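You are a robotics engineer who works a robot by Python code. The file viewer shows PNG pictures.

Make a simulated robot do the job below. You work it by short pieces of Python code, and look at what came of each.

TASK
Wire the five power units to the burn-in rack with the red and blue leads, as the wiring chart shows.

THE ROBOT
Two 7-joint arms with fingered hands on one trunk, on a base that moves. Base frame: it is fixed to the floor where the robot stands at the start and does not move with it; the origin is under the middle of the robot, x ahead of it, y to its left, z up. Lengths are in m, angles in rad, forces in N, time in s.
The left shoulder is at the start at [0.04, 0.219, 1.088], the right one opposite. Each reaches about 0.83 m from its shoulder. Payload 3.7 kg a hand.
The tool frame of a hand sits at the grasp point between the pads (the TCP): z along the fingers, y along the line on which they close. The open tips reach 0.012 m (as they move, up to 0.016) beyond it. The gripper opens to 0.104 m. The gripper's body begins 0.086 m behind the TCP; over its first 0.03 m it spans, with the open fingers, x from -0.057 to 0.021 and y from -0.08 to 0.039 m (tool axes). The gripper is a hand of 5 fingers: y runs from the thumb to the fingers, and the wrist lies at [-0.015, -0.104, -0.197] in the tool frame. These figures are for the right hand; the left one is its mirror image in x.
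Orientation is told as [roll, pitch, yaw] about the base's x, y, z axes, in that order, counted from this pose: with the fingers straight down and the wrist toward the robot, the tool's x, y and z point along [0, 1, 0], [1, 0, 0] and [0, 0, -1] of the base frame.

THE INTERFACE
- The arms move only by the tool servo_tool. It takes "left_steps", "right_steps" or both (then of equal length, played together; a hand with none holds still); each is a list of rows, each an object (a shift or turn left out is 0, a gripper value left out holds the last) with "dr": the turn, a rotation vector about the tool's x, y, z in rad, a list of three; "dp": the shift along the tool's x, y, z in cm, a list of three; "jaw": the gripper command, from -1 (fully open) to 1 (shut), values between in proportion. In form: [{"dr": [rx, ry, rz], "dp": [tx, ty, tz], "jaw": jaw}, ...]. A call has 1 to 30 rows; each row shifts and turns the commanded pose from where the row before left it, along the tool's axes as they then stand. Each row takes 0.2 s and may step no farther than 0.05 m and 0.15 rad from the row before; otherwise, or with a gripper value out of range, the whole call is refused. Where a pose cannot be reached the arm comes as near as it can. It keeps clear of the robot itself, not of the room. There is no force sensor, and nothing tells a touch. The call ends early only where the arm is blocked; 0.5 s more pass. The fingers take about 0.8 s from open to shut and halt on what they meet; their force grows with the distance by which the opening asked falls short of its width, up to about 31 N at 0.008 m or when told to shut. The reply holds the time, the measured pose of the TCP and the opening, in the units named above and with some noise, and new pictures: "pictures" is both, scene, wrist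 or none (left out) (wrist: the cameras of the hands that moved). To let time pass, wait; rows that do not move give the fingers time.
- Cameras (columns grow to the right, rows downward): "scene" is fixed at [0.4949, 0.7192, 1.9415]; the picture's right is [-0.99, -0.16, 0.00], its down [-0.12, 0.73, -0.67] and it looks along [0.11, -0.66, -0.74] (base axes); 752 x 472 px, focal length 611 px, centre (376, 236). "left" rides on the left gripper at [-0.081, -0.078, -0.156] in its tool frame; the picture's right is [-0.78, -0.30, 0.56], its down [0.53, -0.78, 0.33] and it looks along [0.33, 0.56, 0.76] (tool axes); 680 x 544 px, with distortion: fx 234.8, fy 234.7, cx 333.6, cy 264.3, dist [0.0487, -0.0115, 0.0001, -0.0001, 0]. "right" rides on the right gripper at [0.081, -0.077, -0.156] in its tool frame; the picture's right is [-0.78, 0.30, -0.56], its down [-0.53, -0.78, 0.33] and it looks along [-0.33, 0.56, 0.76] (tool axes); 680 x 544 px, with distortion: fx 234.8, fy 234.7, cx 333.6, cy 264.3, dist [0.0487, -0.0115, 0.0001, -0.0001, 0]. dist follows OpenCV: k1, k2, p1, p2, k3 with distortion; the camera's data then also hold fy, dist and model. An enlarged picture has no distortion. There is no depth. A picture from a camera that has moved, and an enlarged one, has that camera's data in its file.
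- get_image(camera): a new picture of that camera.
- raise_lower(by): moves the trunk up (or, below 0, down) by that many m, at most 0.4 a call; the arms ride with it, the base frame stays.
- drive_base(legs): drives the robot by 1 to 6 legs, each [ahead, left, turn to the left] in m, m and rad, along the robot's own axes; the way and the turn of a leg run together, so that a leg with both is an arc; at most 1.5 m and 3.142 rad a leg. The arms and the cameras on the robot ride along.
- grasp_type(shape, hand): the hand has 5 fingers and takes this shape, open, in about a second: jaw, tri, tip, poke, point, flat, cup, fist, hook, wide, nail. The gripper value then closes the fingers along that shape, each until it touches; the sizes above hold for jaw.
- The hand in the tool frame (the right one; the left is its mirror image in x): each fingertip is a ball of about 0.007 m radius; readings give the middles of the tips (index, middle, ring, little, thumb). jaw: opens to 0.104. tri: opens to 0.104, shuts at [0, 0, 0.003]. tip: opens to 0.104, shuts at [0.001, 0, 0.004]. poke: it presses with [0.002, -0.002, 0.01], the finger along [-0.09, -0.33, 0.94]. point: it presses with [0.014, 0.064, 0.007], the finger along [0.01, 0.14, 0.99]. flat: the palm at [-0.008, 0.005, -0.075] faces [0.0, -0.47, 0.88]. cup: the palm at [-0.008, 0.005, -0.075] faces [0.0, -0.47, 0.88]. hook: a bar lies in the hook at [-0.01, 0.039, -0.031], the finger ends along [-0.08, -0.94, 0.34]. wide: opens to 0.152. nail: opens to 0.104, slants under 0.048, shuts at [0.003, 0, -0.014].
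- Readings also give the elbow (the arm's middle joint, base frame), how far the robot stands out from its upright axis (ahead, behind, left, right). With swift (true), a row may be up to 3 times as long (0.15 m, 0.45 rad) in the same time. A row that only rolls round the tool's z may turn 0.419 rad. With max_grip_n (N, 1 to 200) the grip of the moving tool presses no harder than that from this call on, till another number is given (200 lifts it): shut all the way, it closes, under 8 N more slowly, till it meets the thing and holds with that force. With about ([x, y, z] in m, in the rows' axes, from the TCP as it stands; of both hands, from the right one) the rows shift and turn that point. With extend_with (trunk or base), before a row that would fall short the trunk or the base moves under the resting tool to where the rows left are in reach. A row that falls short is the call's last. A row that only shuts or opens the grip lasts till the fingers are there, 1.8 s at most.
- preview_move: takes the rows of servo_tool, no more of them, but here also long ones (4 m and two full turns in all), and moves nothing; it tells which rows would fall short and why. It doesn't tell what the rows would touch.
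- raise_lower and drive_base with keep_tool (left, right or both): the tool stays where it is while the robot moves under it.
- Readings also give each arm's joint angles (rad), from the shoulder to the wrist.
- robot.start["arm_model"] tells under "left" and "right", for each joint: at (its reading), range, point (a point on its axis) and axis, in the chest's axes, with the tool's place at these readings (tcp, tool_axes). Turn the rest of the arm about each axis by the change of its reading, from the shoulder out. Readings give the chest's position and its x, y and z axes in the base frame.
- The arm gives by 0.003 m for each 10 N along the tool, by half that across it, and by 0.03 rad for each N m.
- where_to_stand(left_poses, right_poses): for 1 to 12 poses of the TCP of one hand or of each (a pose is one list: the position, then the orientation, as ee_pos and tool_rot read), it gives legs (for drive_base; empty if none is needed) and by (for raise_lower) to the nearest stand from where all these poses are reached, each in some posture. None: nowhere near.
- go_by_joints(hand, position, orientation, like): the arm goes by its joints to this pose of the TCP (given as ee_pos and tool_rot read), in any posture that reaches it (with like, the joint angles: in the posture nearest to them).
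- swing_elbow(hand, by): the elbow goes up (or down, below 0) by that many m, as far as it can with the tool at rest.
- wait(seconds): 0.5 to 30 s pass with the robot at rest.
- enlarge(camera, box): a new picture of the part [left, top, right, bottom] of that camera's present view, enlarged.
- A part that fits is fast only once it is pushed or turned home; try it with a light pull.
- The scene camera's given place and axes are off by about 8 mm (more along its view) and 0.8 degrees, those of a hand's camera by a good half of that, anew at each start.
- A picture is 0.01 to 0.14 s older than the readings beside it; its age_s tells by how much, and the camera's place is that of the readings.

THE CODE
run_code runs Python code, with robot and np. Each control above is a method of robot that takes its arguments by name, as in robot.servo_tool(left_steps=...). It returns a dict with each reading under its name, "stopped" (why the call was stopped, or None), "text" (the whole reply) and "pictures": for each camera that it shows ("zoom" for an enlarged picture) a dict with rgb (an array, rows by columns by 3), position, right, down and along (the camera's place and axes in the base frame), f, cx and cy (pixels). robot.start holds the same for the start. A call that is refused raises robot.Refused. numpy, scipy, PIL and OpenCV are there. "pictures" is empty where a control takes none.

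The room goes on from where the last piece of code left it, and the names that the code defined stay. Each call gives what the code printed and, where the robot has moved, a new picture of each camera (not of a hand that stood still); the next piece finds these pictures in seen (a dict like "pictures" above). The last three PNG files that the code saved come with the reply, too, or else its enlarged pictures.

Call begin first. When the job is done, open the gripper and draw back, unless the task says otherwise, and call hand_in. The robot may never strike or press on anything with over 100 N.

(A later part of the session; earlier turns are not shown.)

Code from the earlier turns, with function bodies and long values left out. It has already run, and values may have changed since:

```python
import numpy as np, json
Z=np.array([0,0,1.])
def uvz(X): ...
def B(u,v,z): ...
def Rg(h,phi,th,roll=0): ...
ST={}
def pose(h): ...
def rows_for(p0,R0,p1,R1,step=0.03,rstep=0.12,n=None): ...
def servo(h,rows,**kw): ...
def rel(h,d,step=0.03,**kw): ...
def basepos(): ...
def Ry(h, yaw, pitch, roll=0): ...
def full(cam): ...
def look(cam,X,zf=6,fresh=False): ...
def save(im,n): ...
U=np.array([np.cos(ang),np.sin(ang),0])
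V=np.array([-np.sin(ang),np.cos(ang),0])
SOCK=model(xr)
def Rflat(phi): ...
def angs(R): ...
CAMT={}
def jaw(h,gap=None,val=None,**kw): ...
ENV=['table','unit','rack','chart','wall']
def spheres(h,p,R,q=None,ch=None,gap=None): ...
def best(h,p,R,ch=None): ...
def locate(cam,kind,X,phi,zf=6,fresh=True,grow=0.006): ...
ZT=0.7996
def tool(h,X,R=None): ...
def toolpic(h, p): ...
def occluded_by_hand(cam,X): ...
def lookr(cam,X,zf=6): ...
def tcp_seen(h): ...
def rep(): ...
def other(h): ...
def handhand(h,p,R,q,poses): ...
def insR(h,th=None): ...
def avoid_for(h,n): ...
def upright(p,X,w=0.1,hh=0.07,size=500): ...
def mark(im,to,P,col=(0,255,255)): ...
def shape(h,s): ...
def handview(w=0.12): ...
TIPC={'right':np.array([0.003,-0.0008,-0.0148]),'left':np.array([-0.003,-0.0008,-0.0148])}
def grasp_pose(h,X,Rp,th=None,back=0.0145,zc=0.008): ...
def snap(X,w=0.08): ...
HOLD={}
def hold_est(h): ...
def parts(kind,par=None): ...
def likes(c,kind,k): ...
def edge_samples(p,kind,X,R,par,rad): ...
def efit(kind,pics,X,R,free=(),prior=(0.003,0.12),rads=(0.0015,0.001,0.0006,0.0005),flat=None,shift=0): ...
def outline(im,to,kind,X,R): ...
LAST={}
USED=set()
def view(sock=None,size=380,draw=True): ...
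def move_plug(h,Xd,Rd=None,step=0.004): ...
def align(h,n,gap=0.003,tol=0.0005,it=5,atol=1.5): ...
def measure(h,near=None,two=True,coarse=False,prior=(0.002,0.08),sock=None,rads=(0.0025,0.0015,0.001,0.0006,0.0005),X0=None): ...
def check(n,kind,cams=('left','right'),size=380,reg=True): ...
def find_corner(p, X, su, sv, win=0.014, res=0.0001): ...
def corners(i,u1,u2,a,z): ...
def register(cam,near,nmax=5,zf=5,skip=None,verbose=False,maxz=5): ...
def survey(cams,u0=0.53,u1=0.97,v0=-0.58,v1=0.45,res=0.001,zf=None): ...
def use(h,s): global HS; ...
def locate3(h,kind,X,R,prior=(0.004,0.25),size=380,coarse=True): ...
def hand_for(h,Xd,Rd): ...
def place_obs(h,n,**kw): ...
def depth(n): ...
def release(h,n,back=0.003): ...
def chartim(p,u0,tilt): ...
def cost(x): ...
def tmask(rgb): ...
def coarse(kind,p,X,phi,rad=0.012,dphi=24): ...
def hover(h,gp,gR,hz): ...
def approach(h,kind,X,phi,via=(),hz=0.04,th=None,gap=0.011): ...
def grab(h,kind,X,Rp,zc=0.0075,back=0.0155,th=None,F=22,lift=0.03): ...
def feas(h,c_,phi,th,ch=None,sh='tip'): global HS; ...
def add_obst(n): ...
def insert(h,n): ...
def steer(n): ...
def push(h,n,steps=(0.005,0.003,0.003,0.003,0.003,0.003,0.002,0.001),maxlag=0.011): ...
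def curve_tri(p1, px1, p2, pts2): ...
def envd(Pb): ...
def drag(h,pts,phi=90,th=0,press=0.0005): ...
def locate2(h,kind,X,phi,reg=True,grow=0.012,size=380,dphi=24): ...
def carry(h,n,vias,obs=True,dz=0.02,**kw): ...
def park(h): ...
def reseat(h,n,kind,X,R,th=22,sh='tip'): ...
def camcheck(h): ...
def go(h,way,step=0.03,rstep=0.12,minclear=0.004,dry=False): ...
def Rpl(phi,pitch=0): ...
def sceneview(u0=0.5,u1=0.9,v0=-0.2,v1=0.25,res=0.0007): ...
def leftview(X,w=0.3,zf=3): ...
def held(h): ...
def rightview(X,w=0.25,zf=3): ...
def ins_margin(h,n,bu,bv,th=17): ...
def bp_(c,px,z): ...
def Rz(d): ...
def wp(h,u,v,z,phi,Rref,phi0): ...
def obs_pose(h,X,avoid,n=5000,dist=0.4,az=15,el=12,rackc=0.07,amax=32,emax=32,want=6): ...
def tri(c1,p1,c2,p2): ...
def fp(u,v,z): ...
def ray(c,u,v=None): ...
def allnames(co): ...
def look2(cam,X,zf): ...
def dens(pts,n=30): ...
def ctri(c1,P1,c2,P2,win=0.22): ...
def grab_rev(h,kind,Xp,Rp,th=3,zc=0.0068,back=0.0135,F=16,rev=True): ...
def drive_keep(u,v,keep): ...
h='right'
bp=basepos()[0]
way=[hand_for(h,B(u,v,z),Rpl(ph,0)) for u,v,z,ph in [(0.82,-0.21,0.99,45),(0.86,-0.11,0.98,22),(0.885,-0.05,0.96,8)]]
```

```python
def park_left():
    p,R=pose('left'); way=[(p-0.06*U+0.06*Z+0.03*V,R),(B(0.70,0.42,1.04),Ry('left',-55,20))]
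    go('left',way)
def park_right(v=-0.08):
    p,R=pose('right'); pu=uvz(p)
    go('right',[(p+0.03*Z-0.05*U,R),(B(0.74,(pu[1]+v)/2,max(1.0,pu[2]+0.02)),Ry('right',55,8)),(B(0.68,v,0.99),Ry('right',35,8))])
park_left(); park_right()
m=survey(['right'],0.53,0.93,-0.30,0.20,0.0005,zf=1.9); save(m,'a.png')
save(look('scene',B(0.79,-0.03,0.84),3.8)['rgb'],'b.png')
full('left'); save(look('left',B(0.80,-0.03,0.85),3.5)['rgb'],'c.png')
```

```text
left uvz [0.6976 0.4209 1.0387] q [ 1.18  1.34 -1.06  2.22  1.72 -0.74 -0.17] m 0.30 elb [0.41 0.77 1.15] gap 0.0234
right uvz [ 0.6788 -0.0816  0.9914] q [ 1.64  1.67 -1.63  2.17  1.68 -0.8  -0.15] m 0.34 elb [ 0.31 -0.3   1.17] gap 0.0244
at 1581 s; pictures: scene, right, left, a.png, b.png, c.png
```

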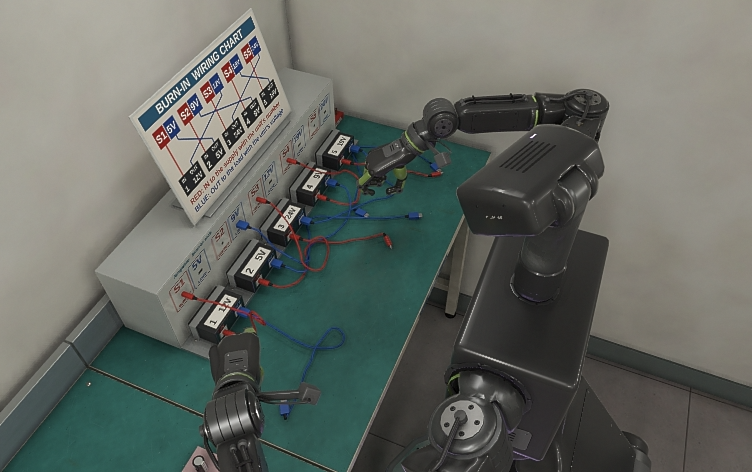

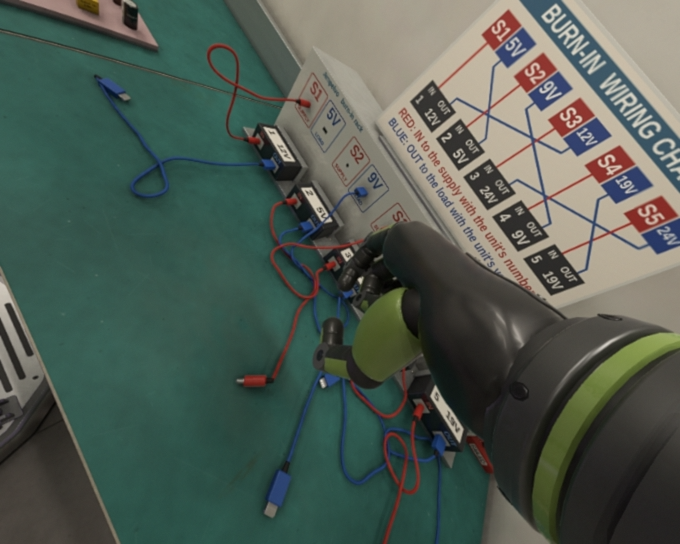

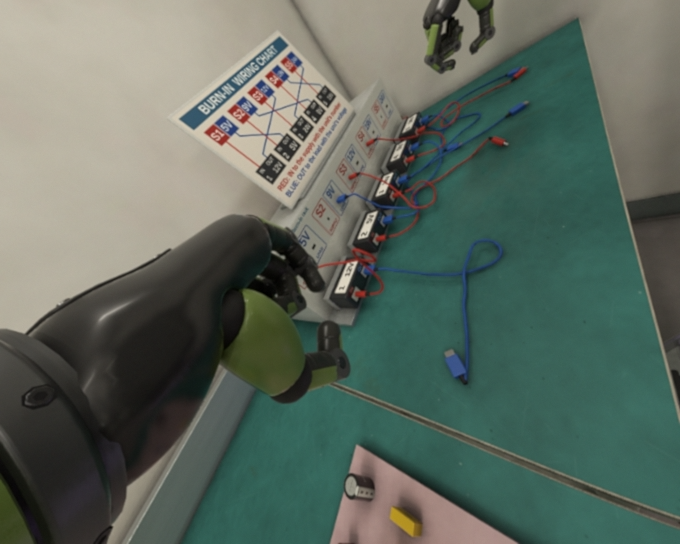

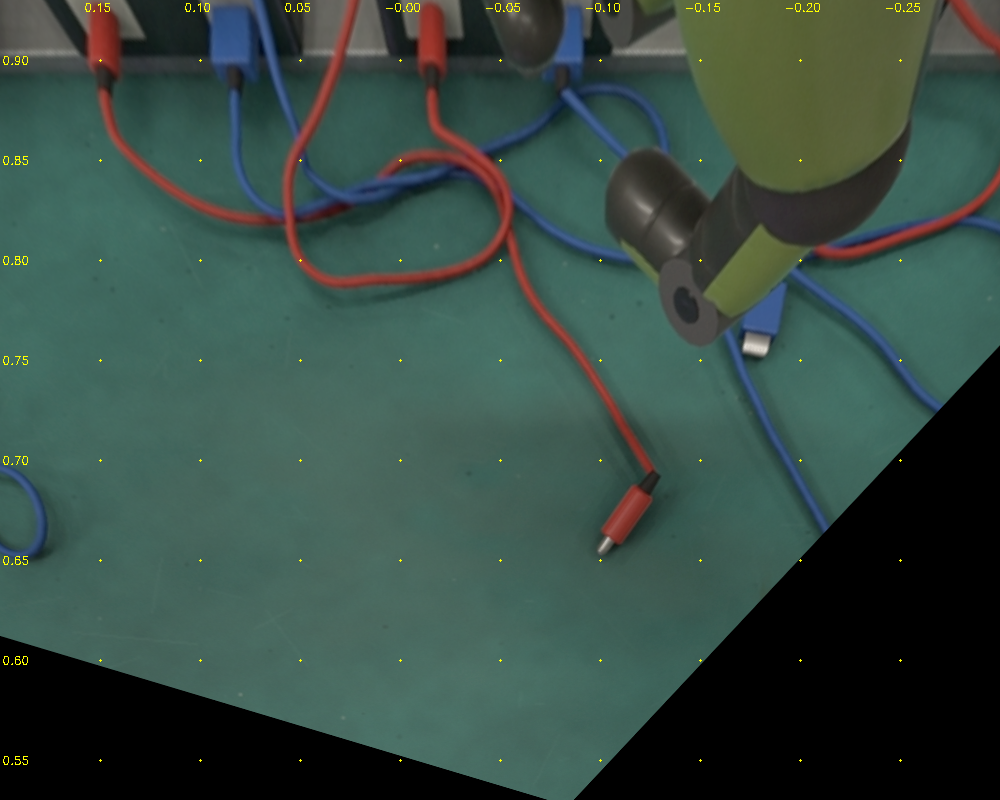

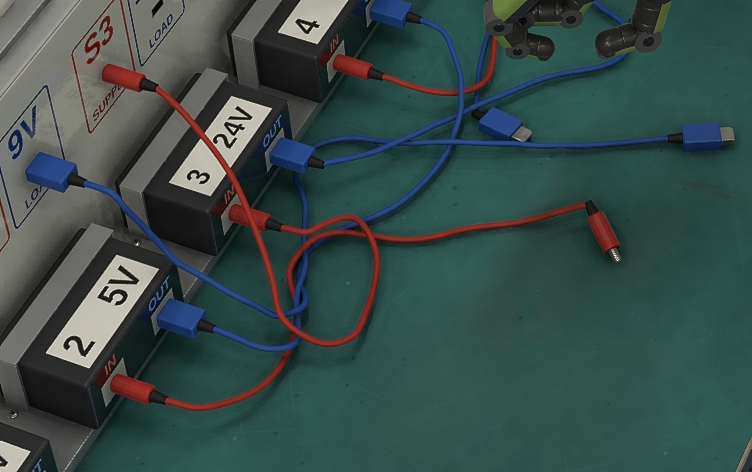

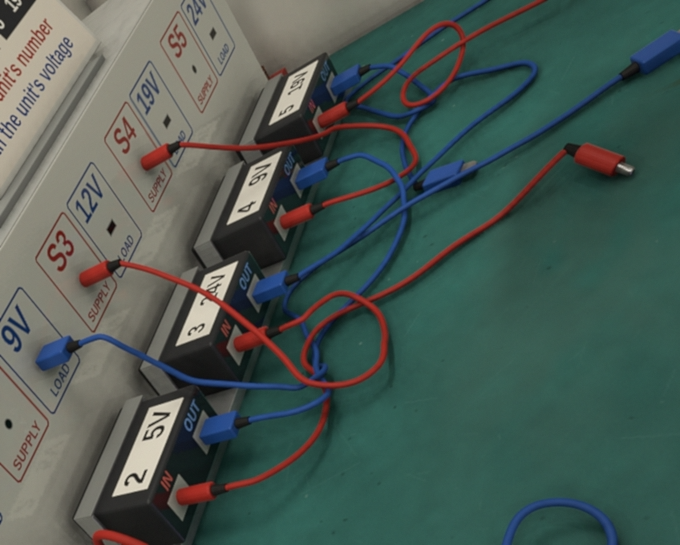

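```python
jaw(h,0.022)
X=B(0.66,-0.107,ZT+0.0055); gp,gR=grasp_pose(h,X,Rflat(140),17); hv=hover(h,gp,gR,0.035)
way=[(hv+0.09*Z,Rg(h,135,12)),(hv+0.05*Z,gR),(hv,gR)]
go(h,way)
Xp,Rp,a=locate2(h,'r',X,140); save(a,'b.png')
a=grab(h,'r',Xp,Rp,zc=0.0068,back=0.016,F=22); save(a,'a.png'); X_,R_=held(h); print(uvz(X_),angs(R_))
```

```text
right uvz [ 0.653  -0.1241  0.8272] q [ 1.32  1.44 -1.82  1.63  2.33 -0.86 -1.04] m 0.54 elb [ 0.38 -0.29  1.15] gap 0.0218
located [ 0.6593 -0.1047  0.8056] 153.4 [[91, 22, 10]] 0.84 dz 2.8 [150.2  -6.8  -0.3]
located [ 0.6587 -0.1046  0.8056] 154.4 [[84, 14, 16]] 0.82 dz 2.5 [153.8  -1.3   0. ]
grab z 0.7927 want 0.7914 gap 0.0146 0.0062
plug [ 0.6575 -0.1032  0.8342] [151.  -14.   -0.2] [[93, 17, 38]] tool [18.4 -0.5 -7.6] gap 0.0062
[ 0.6578 -0.1044  0.8343] [150.8 -14.   -0.3]
at 1591 s; pictures: scene, right, b.png, a.png
```

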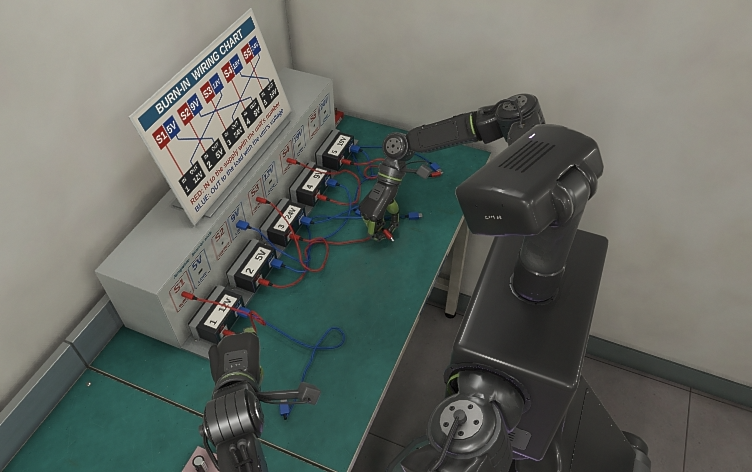

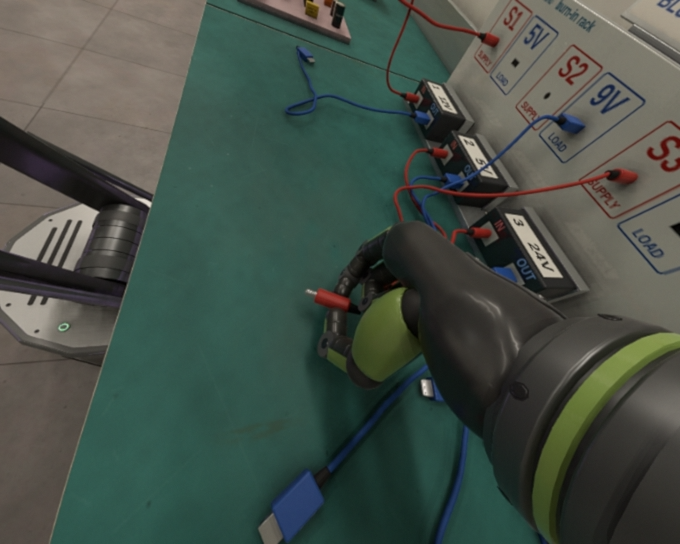

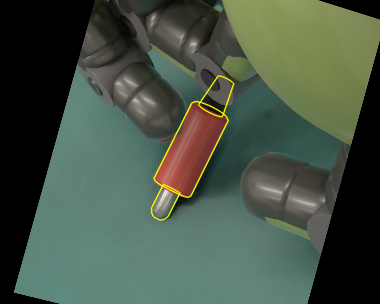

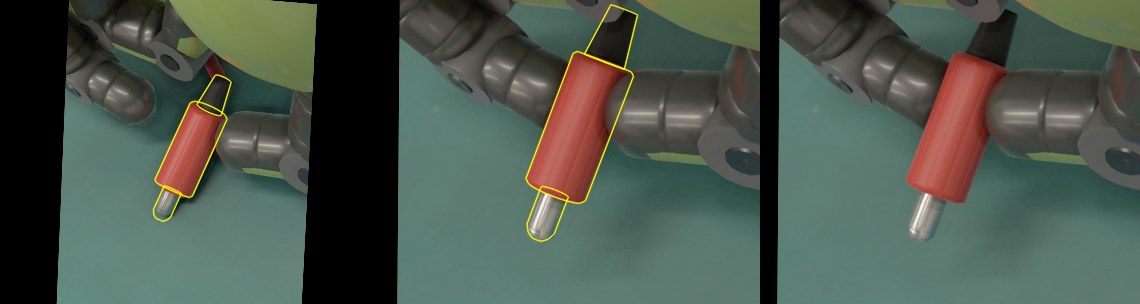

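```python
pt=angs(held(h)[1])[1]
way=[hand_for(h,B(u,v,z),Rpl(ph,pt)) for u,v,z,ph in [(0.645,-0.06,0.835,145),(0.645,0.02,0.833,132),(0.68,0.095,0.833,110)]]
go(h,way,dry=True)
go(h,way,step=0.01)
full('left'); X_,R_=held(h)
save(np.hstack([look('left',X_,6)['rgb'],look('left',B(0.80,0.02,0.83),4)['rgb']]),'a.png')
save(look('scene',B(0.77,0.03,0.84),3.8)['rgb'],'b.png')
```

```text
(0.03, 4, 'table') 0.43 0.0002 [ 1.3   1.12 -1.85  2.09  0.84 -0.54  1.  ] every row is in reach
right uvz [0.6864 0.0817 0.8194] q [ 1.28  1.12 -1.84  2.08  0.83 -0.54  1.  ] m 0.43 elb [ 0.48 -0.25  1.12] gap 0.0056
at 1596 s; pictures: scene, right, a.png, b.png
```

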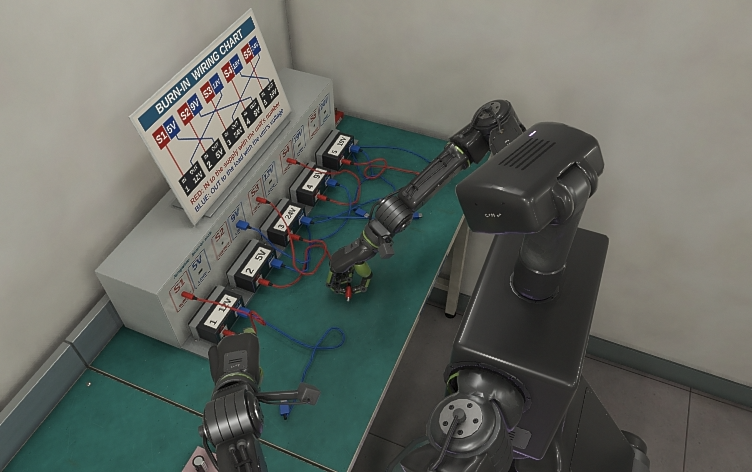

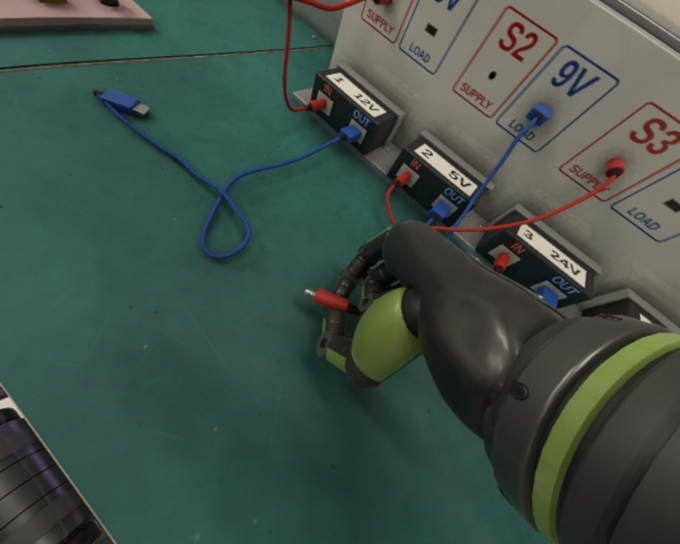

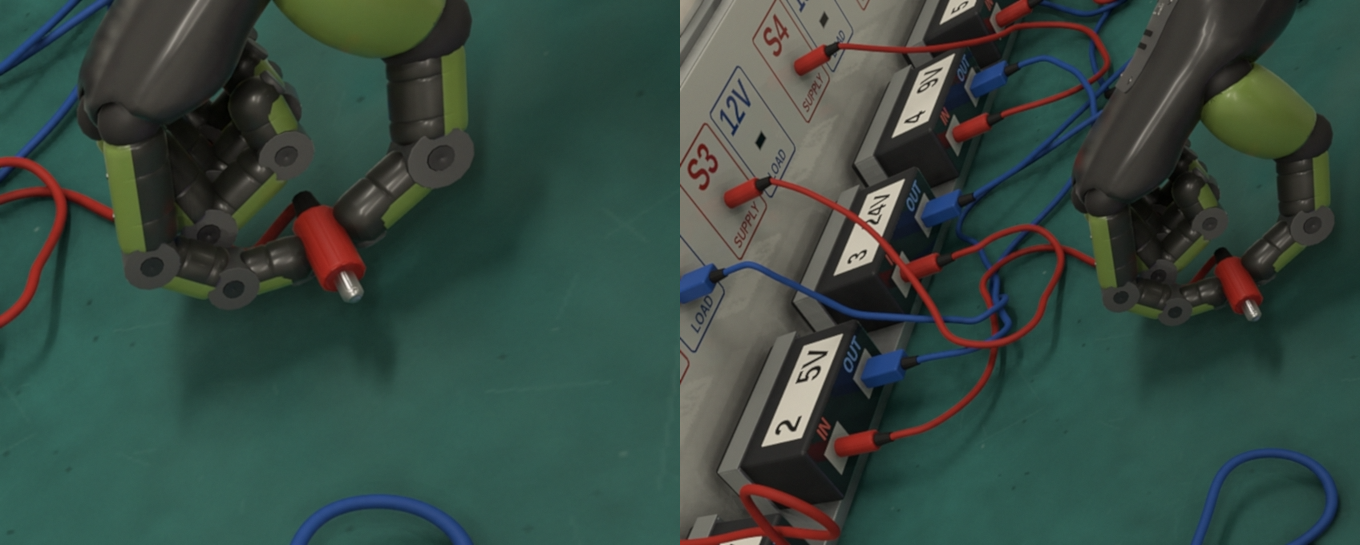

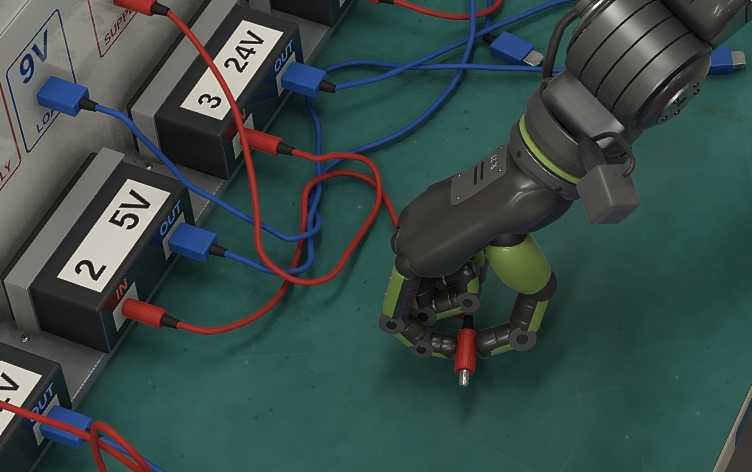

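```python
measure(h)
X_,R_=held(h); pt=angs(R_)[1]
go(h,[hand_for(h,B(0.69,0.095,0.818),Rpl(112,pt)),hand_for(h,B(0.69,0.095,0.8075),Rpl(112,pt))],step=0.005,minclear=-1)
jaw(h,0.022); HOLD.pop(h)
X=B(0.69,0.095,ZT+0.0055); gp,gR=grasp_pose(h,X,Rflat(112),17); hv=hover(h,gp,gR,0.035)
rel(h,[0,0,0.015],step=0.006); go(h,[(hv,gR)],step=0.01)
Xp,Rp,a=locate2(h,'r',X,112); save(a,'a.png')
```

```text
plug [0.6795 0.097  0.8323] [110.  -11.1   0.3] [[88, 34, 39], [77, 27, 27]] tool [19.  -0.8 -7.7] gap 0.0056
right uvz [0.6979 0.0809 0.7946] q [ 1.26  1.06 -1.87  1.97  0.87 -0.46  0.91] m 0.54 elb [ 0.48 -0.24  1.12] gap 0.0056
right uvz [0.6784 0.0848 0.8277] q [ 1.24  1.14 -1.79  2.14  0.75 -0.59  1.08] m 0.37 elb [ 0.47 -0.26  1.12] gap 0.0221
located [0.6901 0.1    0.8056] 123.4 [[117, 38, 17]] 0.91 dz 1.3 [120.7  -5.9  -0.2]
at 1602 s; pictures: scene, right, a.png
```

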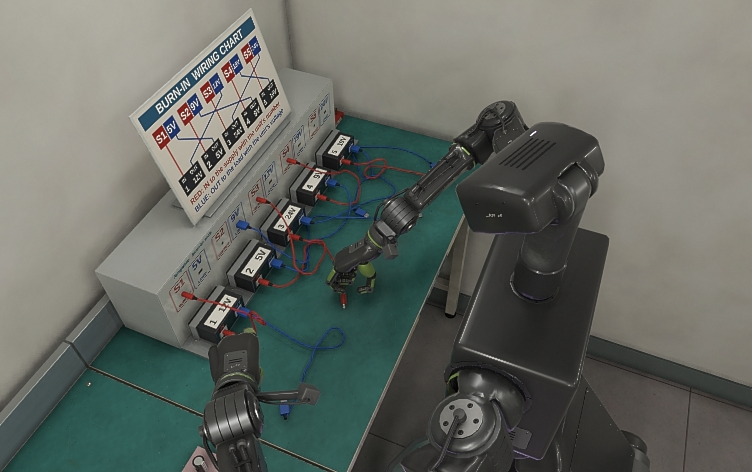

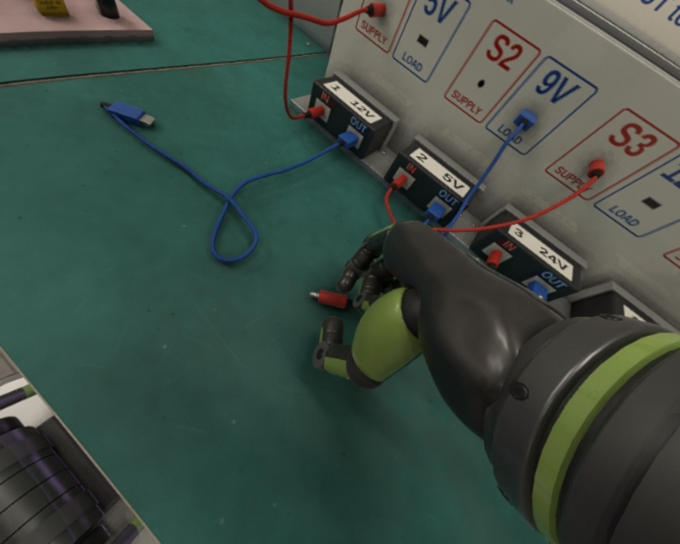

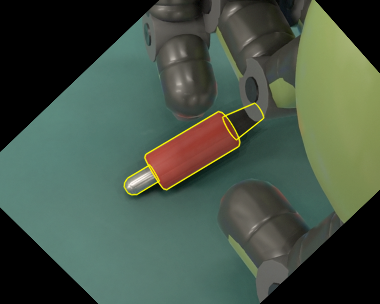

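```python
gp,gR=grasp_pose(h,Xp,Rp,17); hv=hover(h,gp,gR,0.035); go(h,[(hv,gR)],step=0.01)
Xp,Rp,a=locate2(h,'r',Xp,123)
register('left',Xp,nmax=3,skip=USED)
pics=[lookr(h,Xp-0.012*Rp[:,0]),lookr('left',Xp-0.012*Rp[:,0])]
X2,R2,ql=efit('r',pics,Xp,Rp,prior=(0.003,0.1),rads=(0.0025,0.0015,0.001,0.0006,0.0005)); print(uvz(X2),angs(R2),ql)
LAST.update(kind='r',X=X2,R=R2,pics=pics); save(np.hstack([view(),view(draw=False)]),'a.png')
```

```text
right uvz [0.6781 0.0843 0.8273] q [ 1.38  1.11 -1.94  2.05  1.12 -0.45  0.63] m 0.47 elb [ 0.48 -0.25  1.14] gap 0.0221
located [0.69   0.0999 0.8056] 123.9 [[112, 25, 8]] 0.88 dz 1.9 [121.6  -4.6  -0.1]
[0.6902 0.1002 0.8051] [117.4 -12.9  -0.7] [[116, 40, 9], [111, 19, 6]]
at 1603 s; pictures: scene, right, a.png
```

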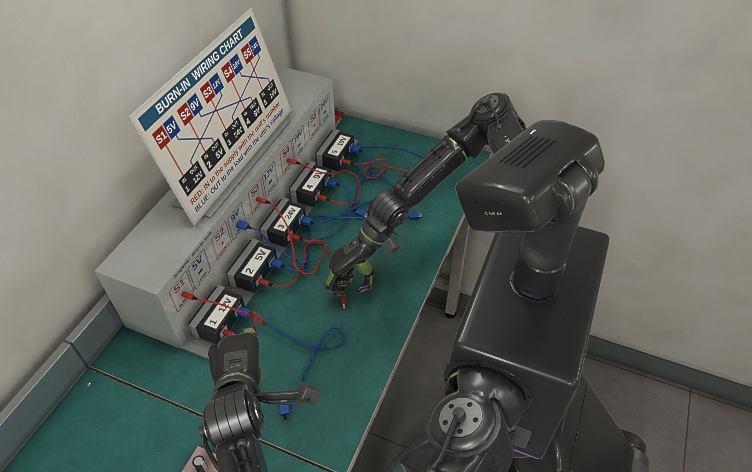

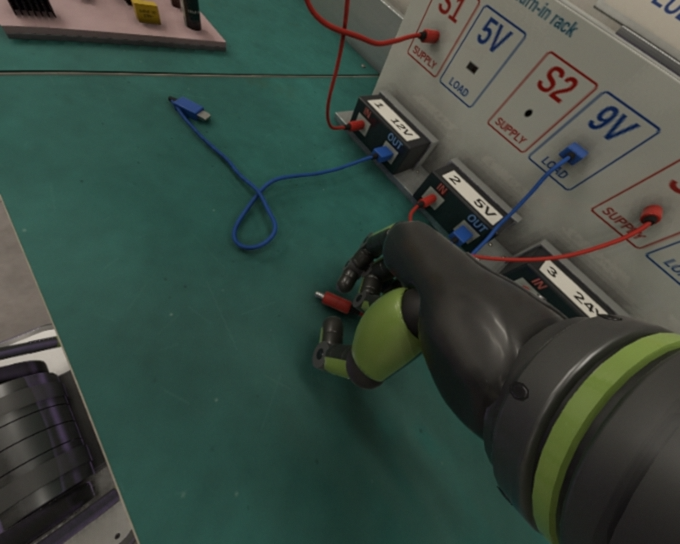

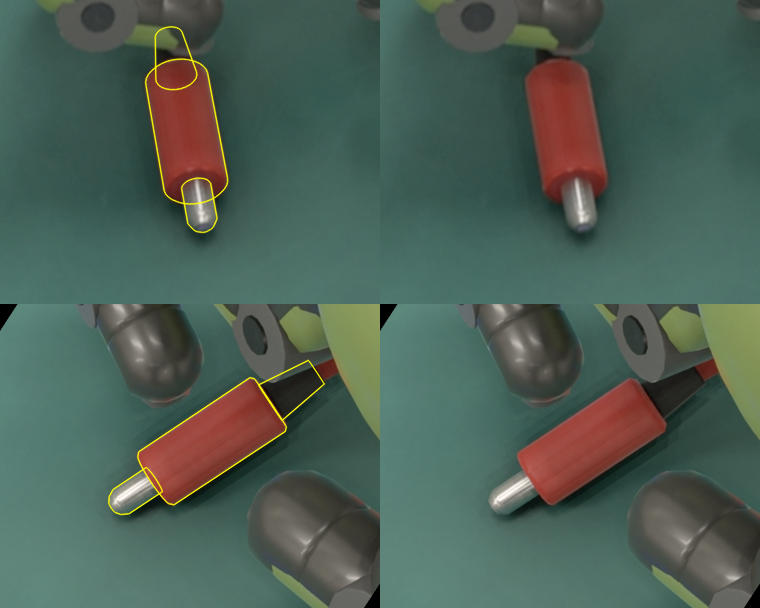

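```python
def grab_t(h,kind,X,Rp,back=0.016,dz=0.0015,F=22,lift=0.03,th=17,relook=True):
    ph,pt,_=angs(Rp); gR=Rg(h,ph,th+pt)
    def gpf(X,Rp): return X-back*Rp[:,0]+dz*Z-gR@TIPC[h]
    gp=gpf(X,Rp); ps,Rs=tcp_seen(h)
    servo(h,rows_for(ps,Rs,gp+0.022*Z,gR,0.01,0.08)+rows_for(gp+0.022*Z,gR,gp+0.013*Z,gR,0.005))
    if relook:
        register(h,X,nmax=3,maxz=3); o=other(h); register(o,X,nmax=3,skip=USED)
        pics=[lookr(h,X-0.012*Rp[:,0]),lookr(o,X-0.012*Rp[:,0])]
        X,Rp,ql=efit(kind,pics,X,Rp,prior=(0.002,0.06),rads=(0.0025,0.0015,0.001,0.0006,0.0005)); print(uvz(X),angs(Rp),ql)
        LAST.update(kind=kind,X=X,R=Rp,pics=pics); a=view()
    gp=gpf(X,Rp); ps,Rs=tcp_seen(h)
    servo(h,rows_for(ps,Rs,gp+0.010*Z,gR,0.004,0.05)+rows_for(gp+0.010*Z,gR,gp,gR,0.003))
    z0=pose(h)[0][2]; jaw(h,val=1.0,max_grip_n=5); g0=ST[h+'_finger_gap']
    rel(h,[0,0,0.012],step=0.006); servo(h,[{'jaw':1.0}]*2,max_grip_n=F); rel(h,[0,0,lift-0.012],step=0.008)
    print('grab z',round(z0,4),'want',round(gp[2],4),'gap',g0,ST[h+'_finger_gap'])
    HOLD[h]=(kind,gR.T@(X-gp)+[0,-0.002,0],gR.T@Rp)
    measure(h,prior=(0.0015,0.06)); return np.hstack(([a] if relook else [])+[view(),view(draw=False)])
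print(angs(Rg(h,0,17)), angs(Rg(h,0,4)))
a=grab_t(h,'r',X2,R2); save(a,'a.png')
```

```text
[  0.  17. 180.] [ -0.   4. 180.]
[0.6902 0.0998 0.8052] [117.5 -12.8  -0.7] [[91, 40, 42], [111, 19, 31]]
grab z 0.7967 want 0.7953 gap 0.0071 0.0047
plug [0.6864 0.0993 0.8394] [124.4  -2.3   0.2] [[77, 22, 37], [64, 21, 23]] tool [ 20.1  -4.3 -12.2] gap 0.0047
at 1610 s; pictures: scene, right, a.png
```

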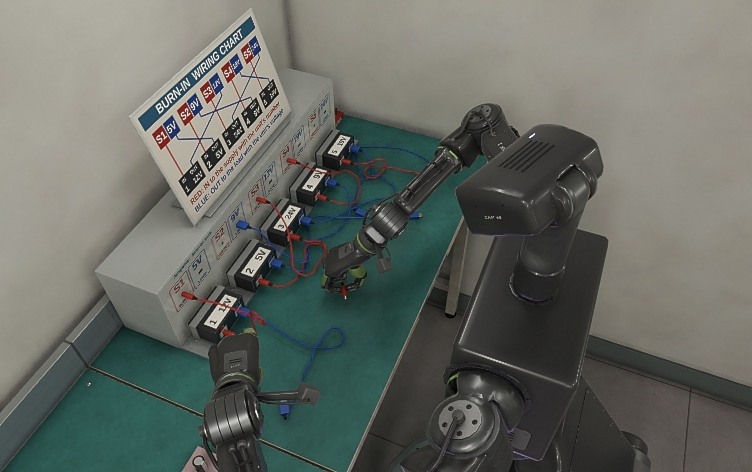

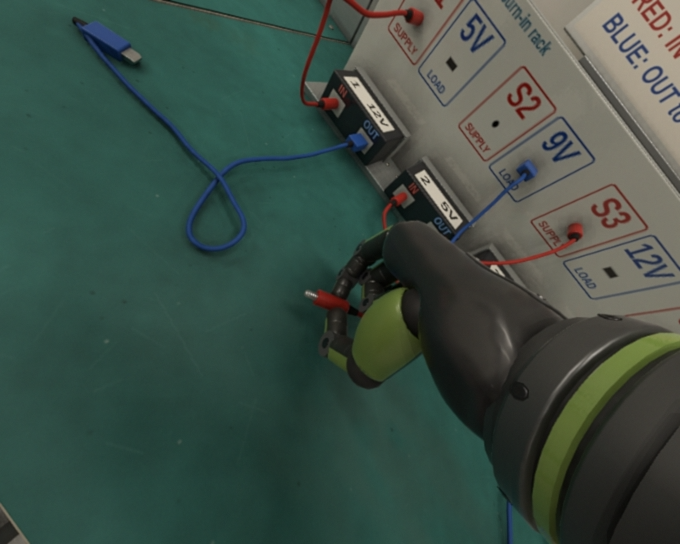

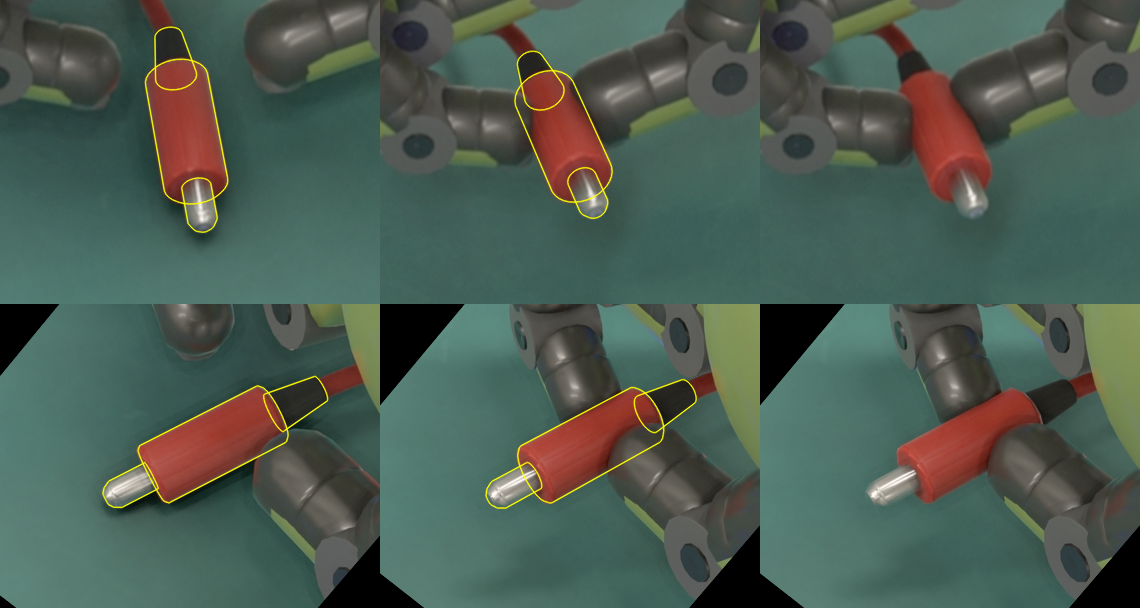

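```python
print(ENV)
p,R=hand_for(h,SOCK['S2'],Rflat(0)); print(uvz(p),angs(R), uvz(p+R@CAMT[h][0]))
m,q=best(h,p,R); P,r=spheres(h,p,R,q,gap=0.005); d=envd(P)-r[:,None]; print(m,dict(zip(ENV,np.round(d.min(0),3))),d.argmin(0))
R2_=Rg(h,0,17); p2=SOCK['S2']-0.017*U-R2_@TIPC[h]; m,q=best(h,p2,R2_); P,r=spheres(h,p2,R2_,q,gap=0.005); d=envd(P)-r[:,None]; print(m,dict(zip(ENV,np.round(d.min(0),3))),d.argmin(0),uvz(p2+R2_@CAMT[h][0]))
```

```text
['table', 'unit', 'rack', 'chart', 'wall']
[0.9456 0.13   0.9152] [ -7.1   6.5 180. ] [1.0183 0.2026 1.0821]
-1 {'table': np.float64(0.124), 'unit': np.float64(0.066), 'rack': np.float64(0.003), 'chart': np.float64(0.012), 'wall': np.float64(0.626)} [ 0  0  3 13  5]
0.24683937013385515 {'table': np.float64(0.123), 'unit': np.float64(0.066), 'rack': np.float64(0.01), 'chart': np.float64(0.036), 'wall': np.float64(0.54)} [ 0  0  4 13 18] [0.9808 0.2122 1.0902]
at 1610 s; pictures: none, as the robot has not moved
```

```python
X_,R_=held(h); ph,pt,_=angs(R_)
go(h,[hand_for(h,B(0.695,0.10,0.818),Rpl(ph-6,pt)),hand_for(h,B(0.695,0.10,0.8085),Rpl(ph-6,pt))],step=0.005,minclear=-1)
jaw(h,0.022); HOLD.pop(h)
X=B(0.695,0.10,ZT+0.0055); gp,gR=grasp_pose(h,X,Rflat(ph-6),17); hv=hover(h,gp,gR,0.035)
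rel(h,[0,0,0.015],step=0.006); go(h,[(hv,gR)],step=0.01)
Xp,Rp,a=locate2(h,'r',X,ph-6)
register('left',Xp,nmax=3,skip=USED)
pics=[lookr(h,Xp-0.012*Rp[:,0]),lookr('left',Xp-0.012*Rp[:,0])]
X2,R2,ql=efit('r',pics,Xp,Rp,prior=(0.003,0.1),rads=(0.0025,0.0015,0.001,0.0006,0.0005)); print(uvz(X2),angs(R2),ql)
LAST.update(kind='r',X=X2,R=R2,pics=pics); save(np.hstack([view(),view(draw=False)]),'a.png')
```

```text
right uvz [0.7053 0.083  0.7935] q [ 1.18  1.   -1.77  2.08  0.49 -0.8   1.18] m 0.43 elb [ 0.5  -0.23  1.09] gap 0.0046
right uvz [0.6835 0.0869 0.8273] q [ 1.31  1.12 -1.84  2.08  0.95 -0.52  0.84] m 0.43 elb [ 0.48 -0.25  1.13] gap 0.0226
located [0.6956 0.1032 0.8056] 117.4 [[113, 35, 33]] 0.88 dz 2.2 [116.7  -1.4  -0. ]
[0.6957 0.1032 0.8057] [116.4  -1.5  -0. ] [[80, 36, 34], [54, 10, 10]]
at 1615 s; pictures: scene, right, a.png
```

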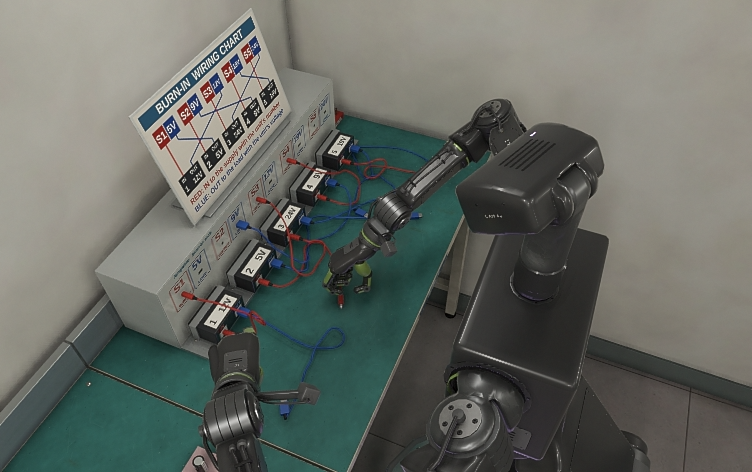

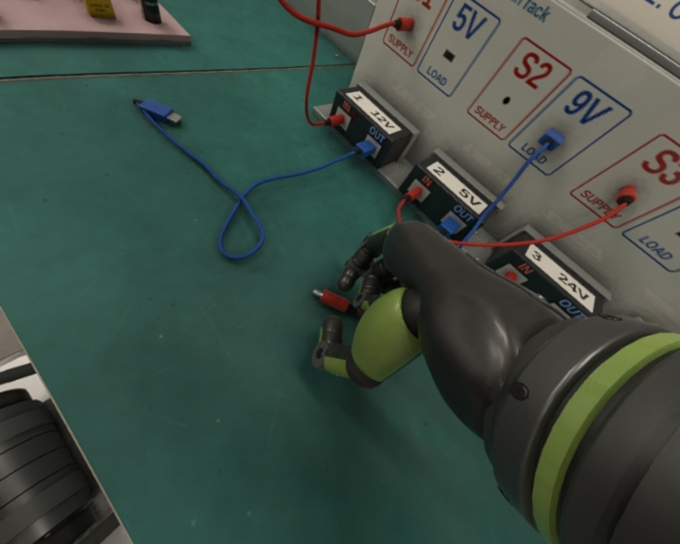

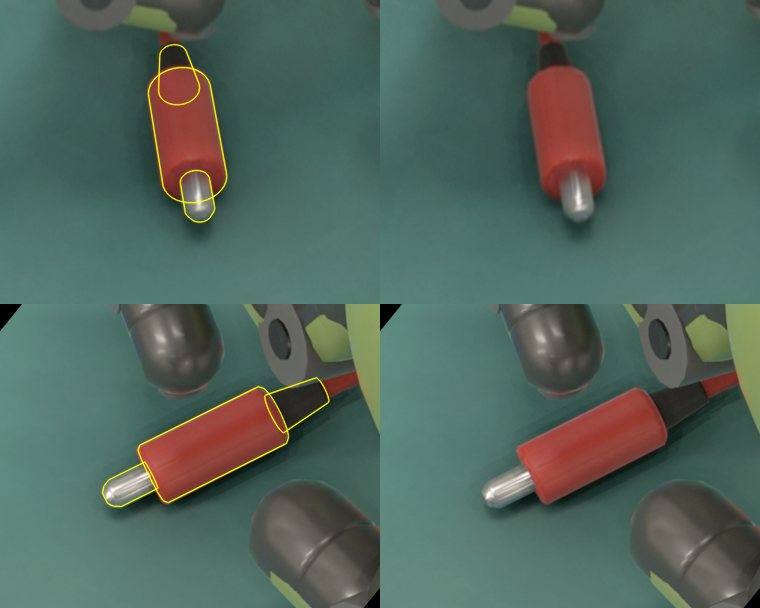

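```python
a=grab(h,'r',Xp,Rp,zc=0.0072,back=0.016,F=22); measure(h); save(np.hstack([view(),view(draw=False)]),'a.png')
p,R=hand_for(h,SOCK['S2'],Rflat(0)); print(uvz(p),angs(R),best(h,p,R)[0])
```

```text
located [0.6959 0.1029 0.8056] 117.5 [[91, 23, 42]] 0.86 dz 1.5 [115.8  -3.5  -0. ]
grab z 0.7929 want 0.7918 gap 0.0119 0.0048
plug [0.6941 0.1029 0.8345] [118.5  -0.9   0.1] [[69, 14, 43]] tool [17.5 -2.8 -7.6] gap 0.0048
plug [0.6941 0.1026 0.8348] [119.3   0.7   0.1] [[62, 16, 42], [63, 19, 18]] tool [17.4 -2.9 -8. ] gap 0.0048
[0.9501 0.1297 0.9171] [ -2.1  16.1 180. ] 0.14176233634908497
at 1621 s; pictures: scene, right, a.png
```

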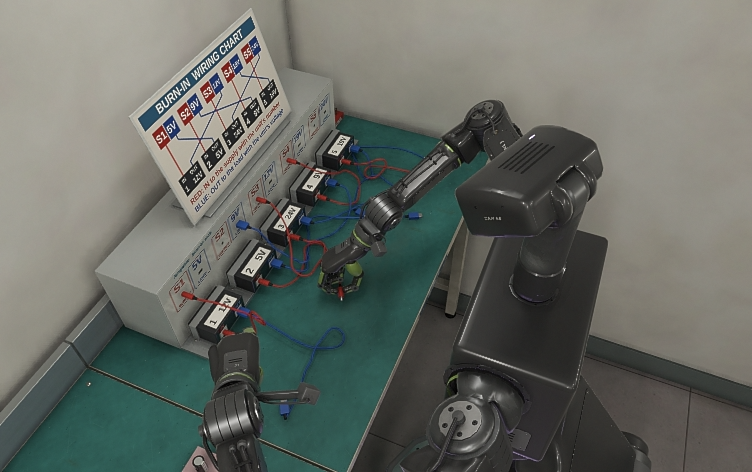

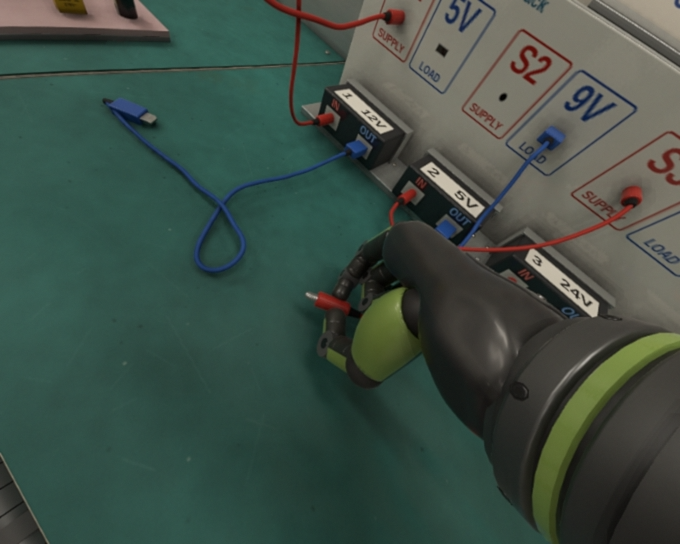

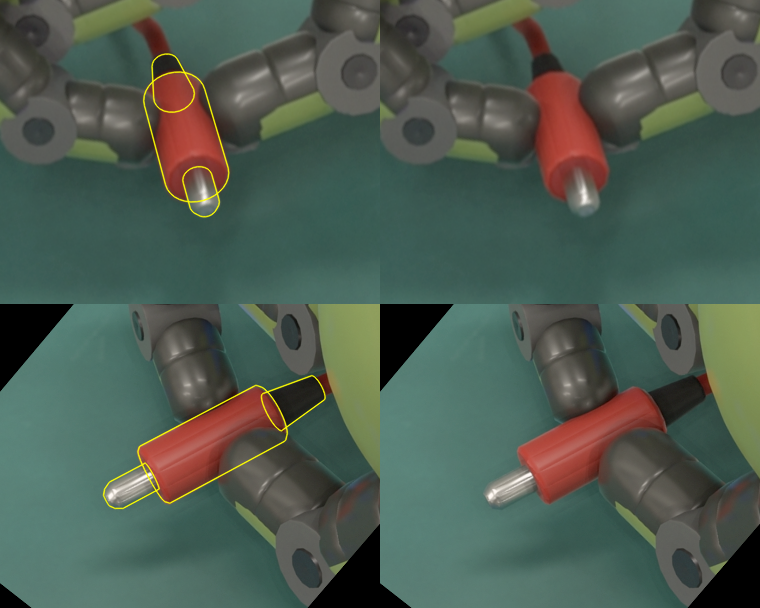

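```python
drive_keep(0.277,0.30,'right')
p,R=hand_for(h,SOCK['S2'],Rflat(0)); print(best(h,p,R)[0])
way=[hand_for(h,B(u,v,z),Rpl(ph,0)) for u,v,z,ph in [(0.725,0.16,0.84,100),(0.765,0.195,0.85,80)]]
go(h,way,dry=True)
go(h,way,step=0.01)
full('left'); save(look('left',B(0.82,0.05,0.84),4)['rgb'],'a.png')
save(look('scene',B(0.80,0.05,0.84),3.8)['rgb'],'b.png')
```

```text
base (array([0.2815, 0.3019]), np.float64(0.002385792929299524)) None
0.3458528653460977
(0.035, 4, 'table') 0.46 0.0002 [ 1.24  0.81 -1.67  2.01  0.52 -1.12  1.79] every row is in reach
right uvz [0.7646 0.1801 0.8366] q [ 1.23  0.81 -1.65  2.02  0.52 -1.14  1.78] m 0.49 elb [ 0.54 -0.13  1.09] gap 0.005
at 1626 s; pictures: scene, right, left, a.png, b.png
```

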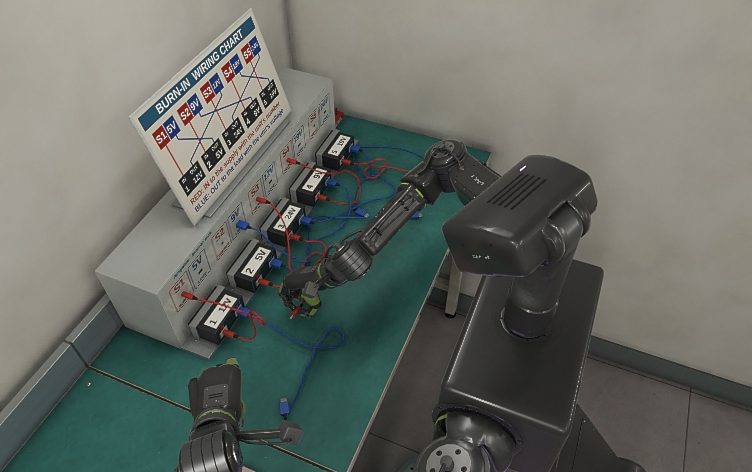

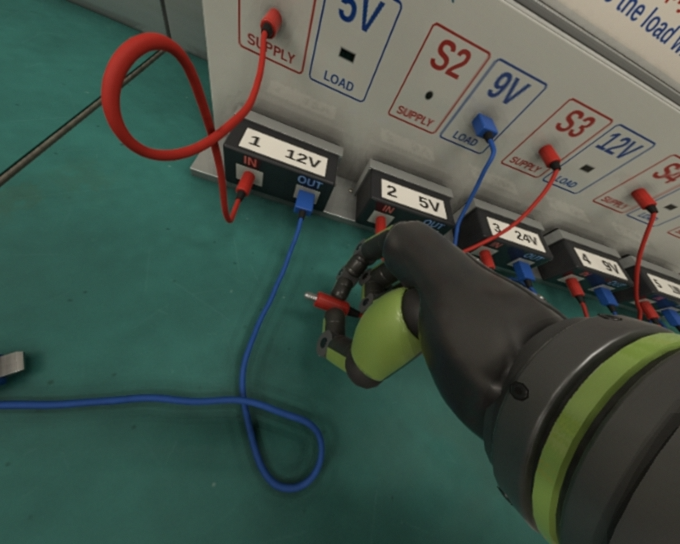

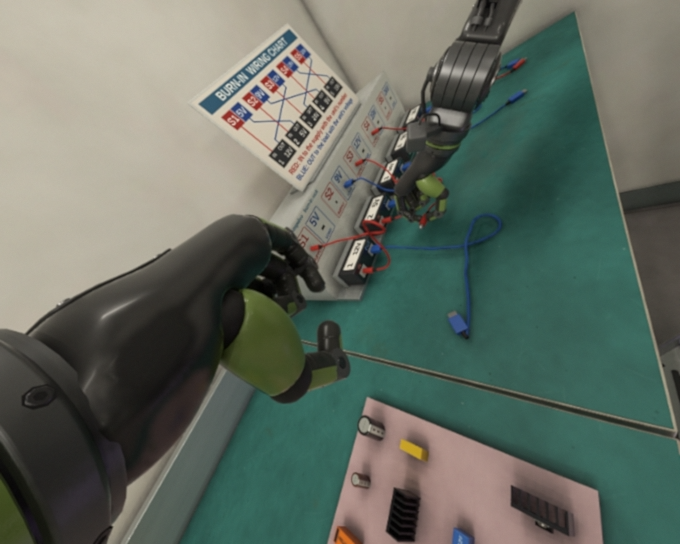

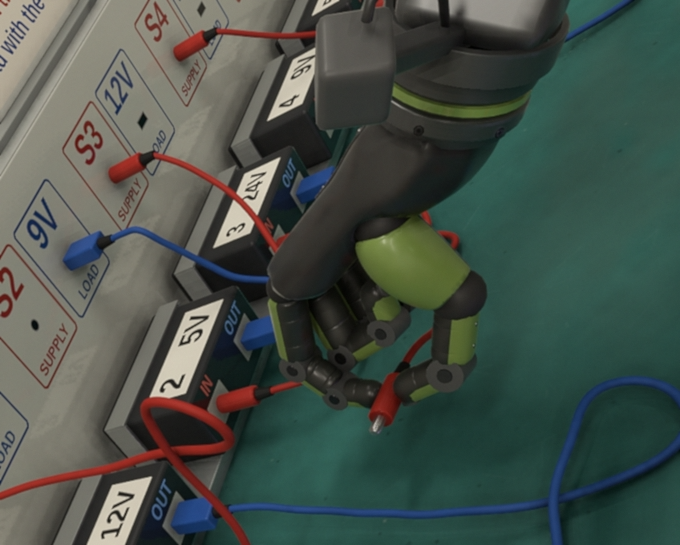

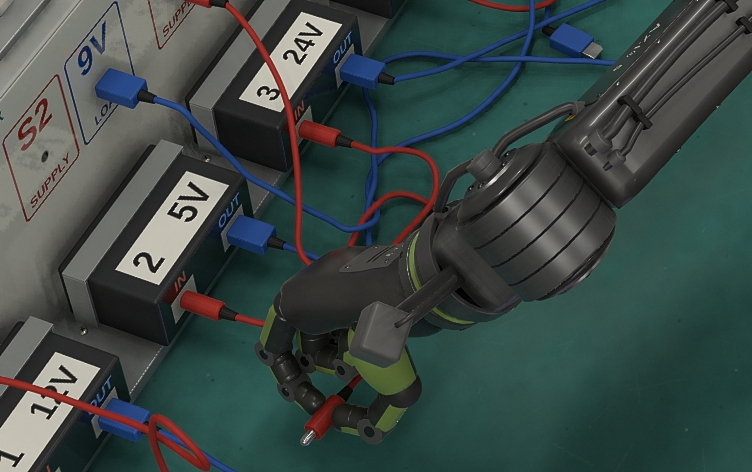

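```python
way=[hand_for(h,B(u,v,z),Rpl(ph,0)) for u,v,z,ph in [(0.80,0.18,0.885,55),(0.85,0.155,0.92,28),(0.885,0.138,0.935,10)]]
go(h,way,dry=True)
go(h,way,step=0.01)
full('left'); save(look('left',B(0.84,0.05,0.86),4)['rgb'],'a.png')
save(look('scene',B(0.82,0.05,0.86),3.8)['rgb'],'b.png')
```

```text
(0.054, 4, 'table') 0.08 0.0001 [ 1.35  0.37 -1.41  1.4   0.72 -1.93  2.41] every row is in reach
right uvz [0.8704 0.1332 0.9228] q [ 1.36  0.38 -1.42  1.41  0.73 -1.93  2.42] m 0.08 elb [ 0.62 -0.01  1.1 ] gap 0.0044
at 1632 s; pictures: scene, right, a.png, b.png
```

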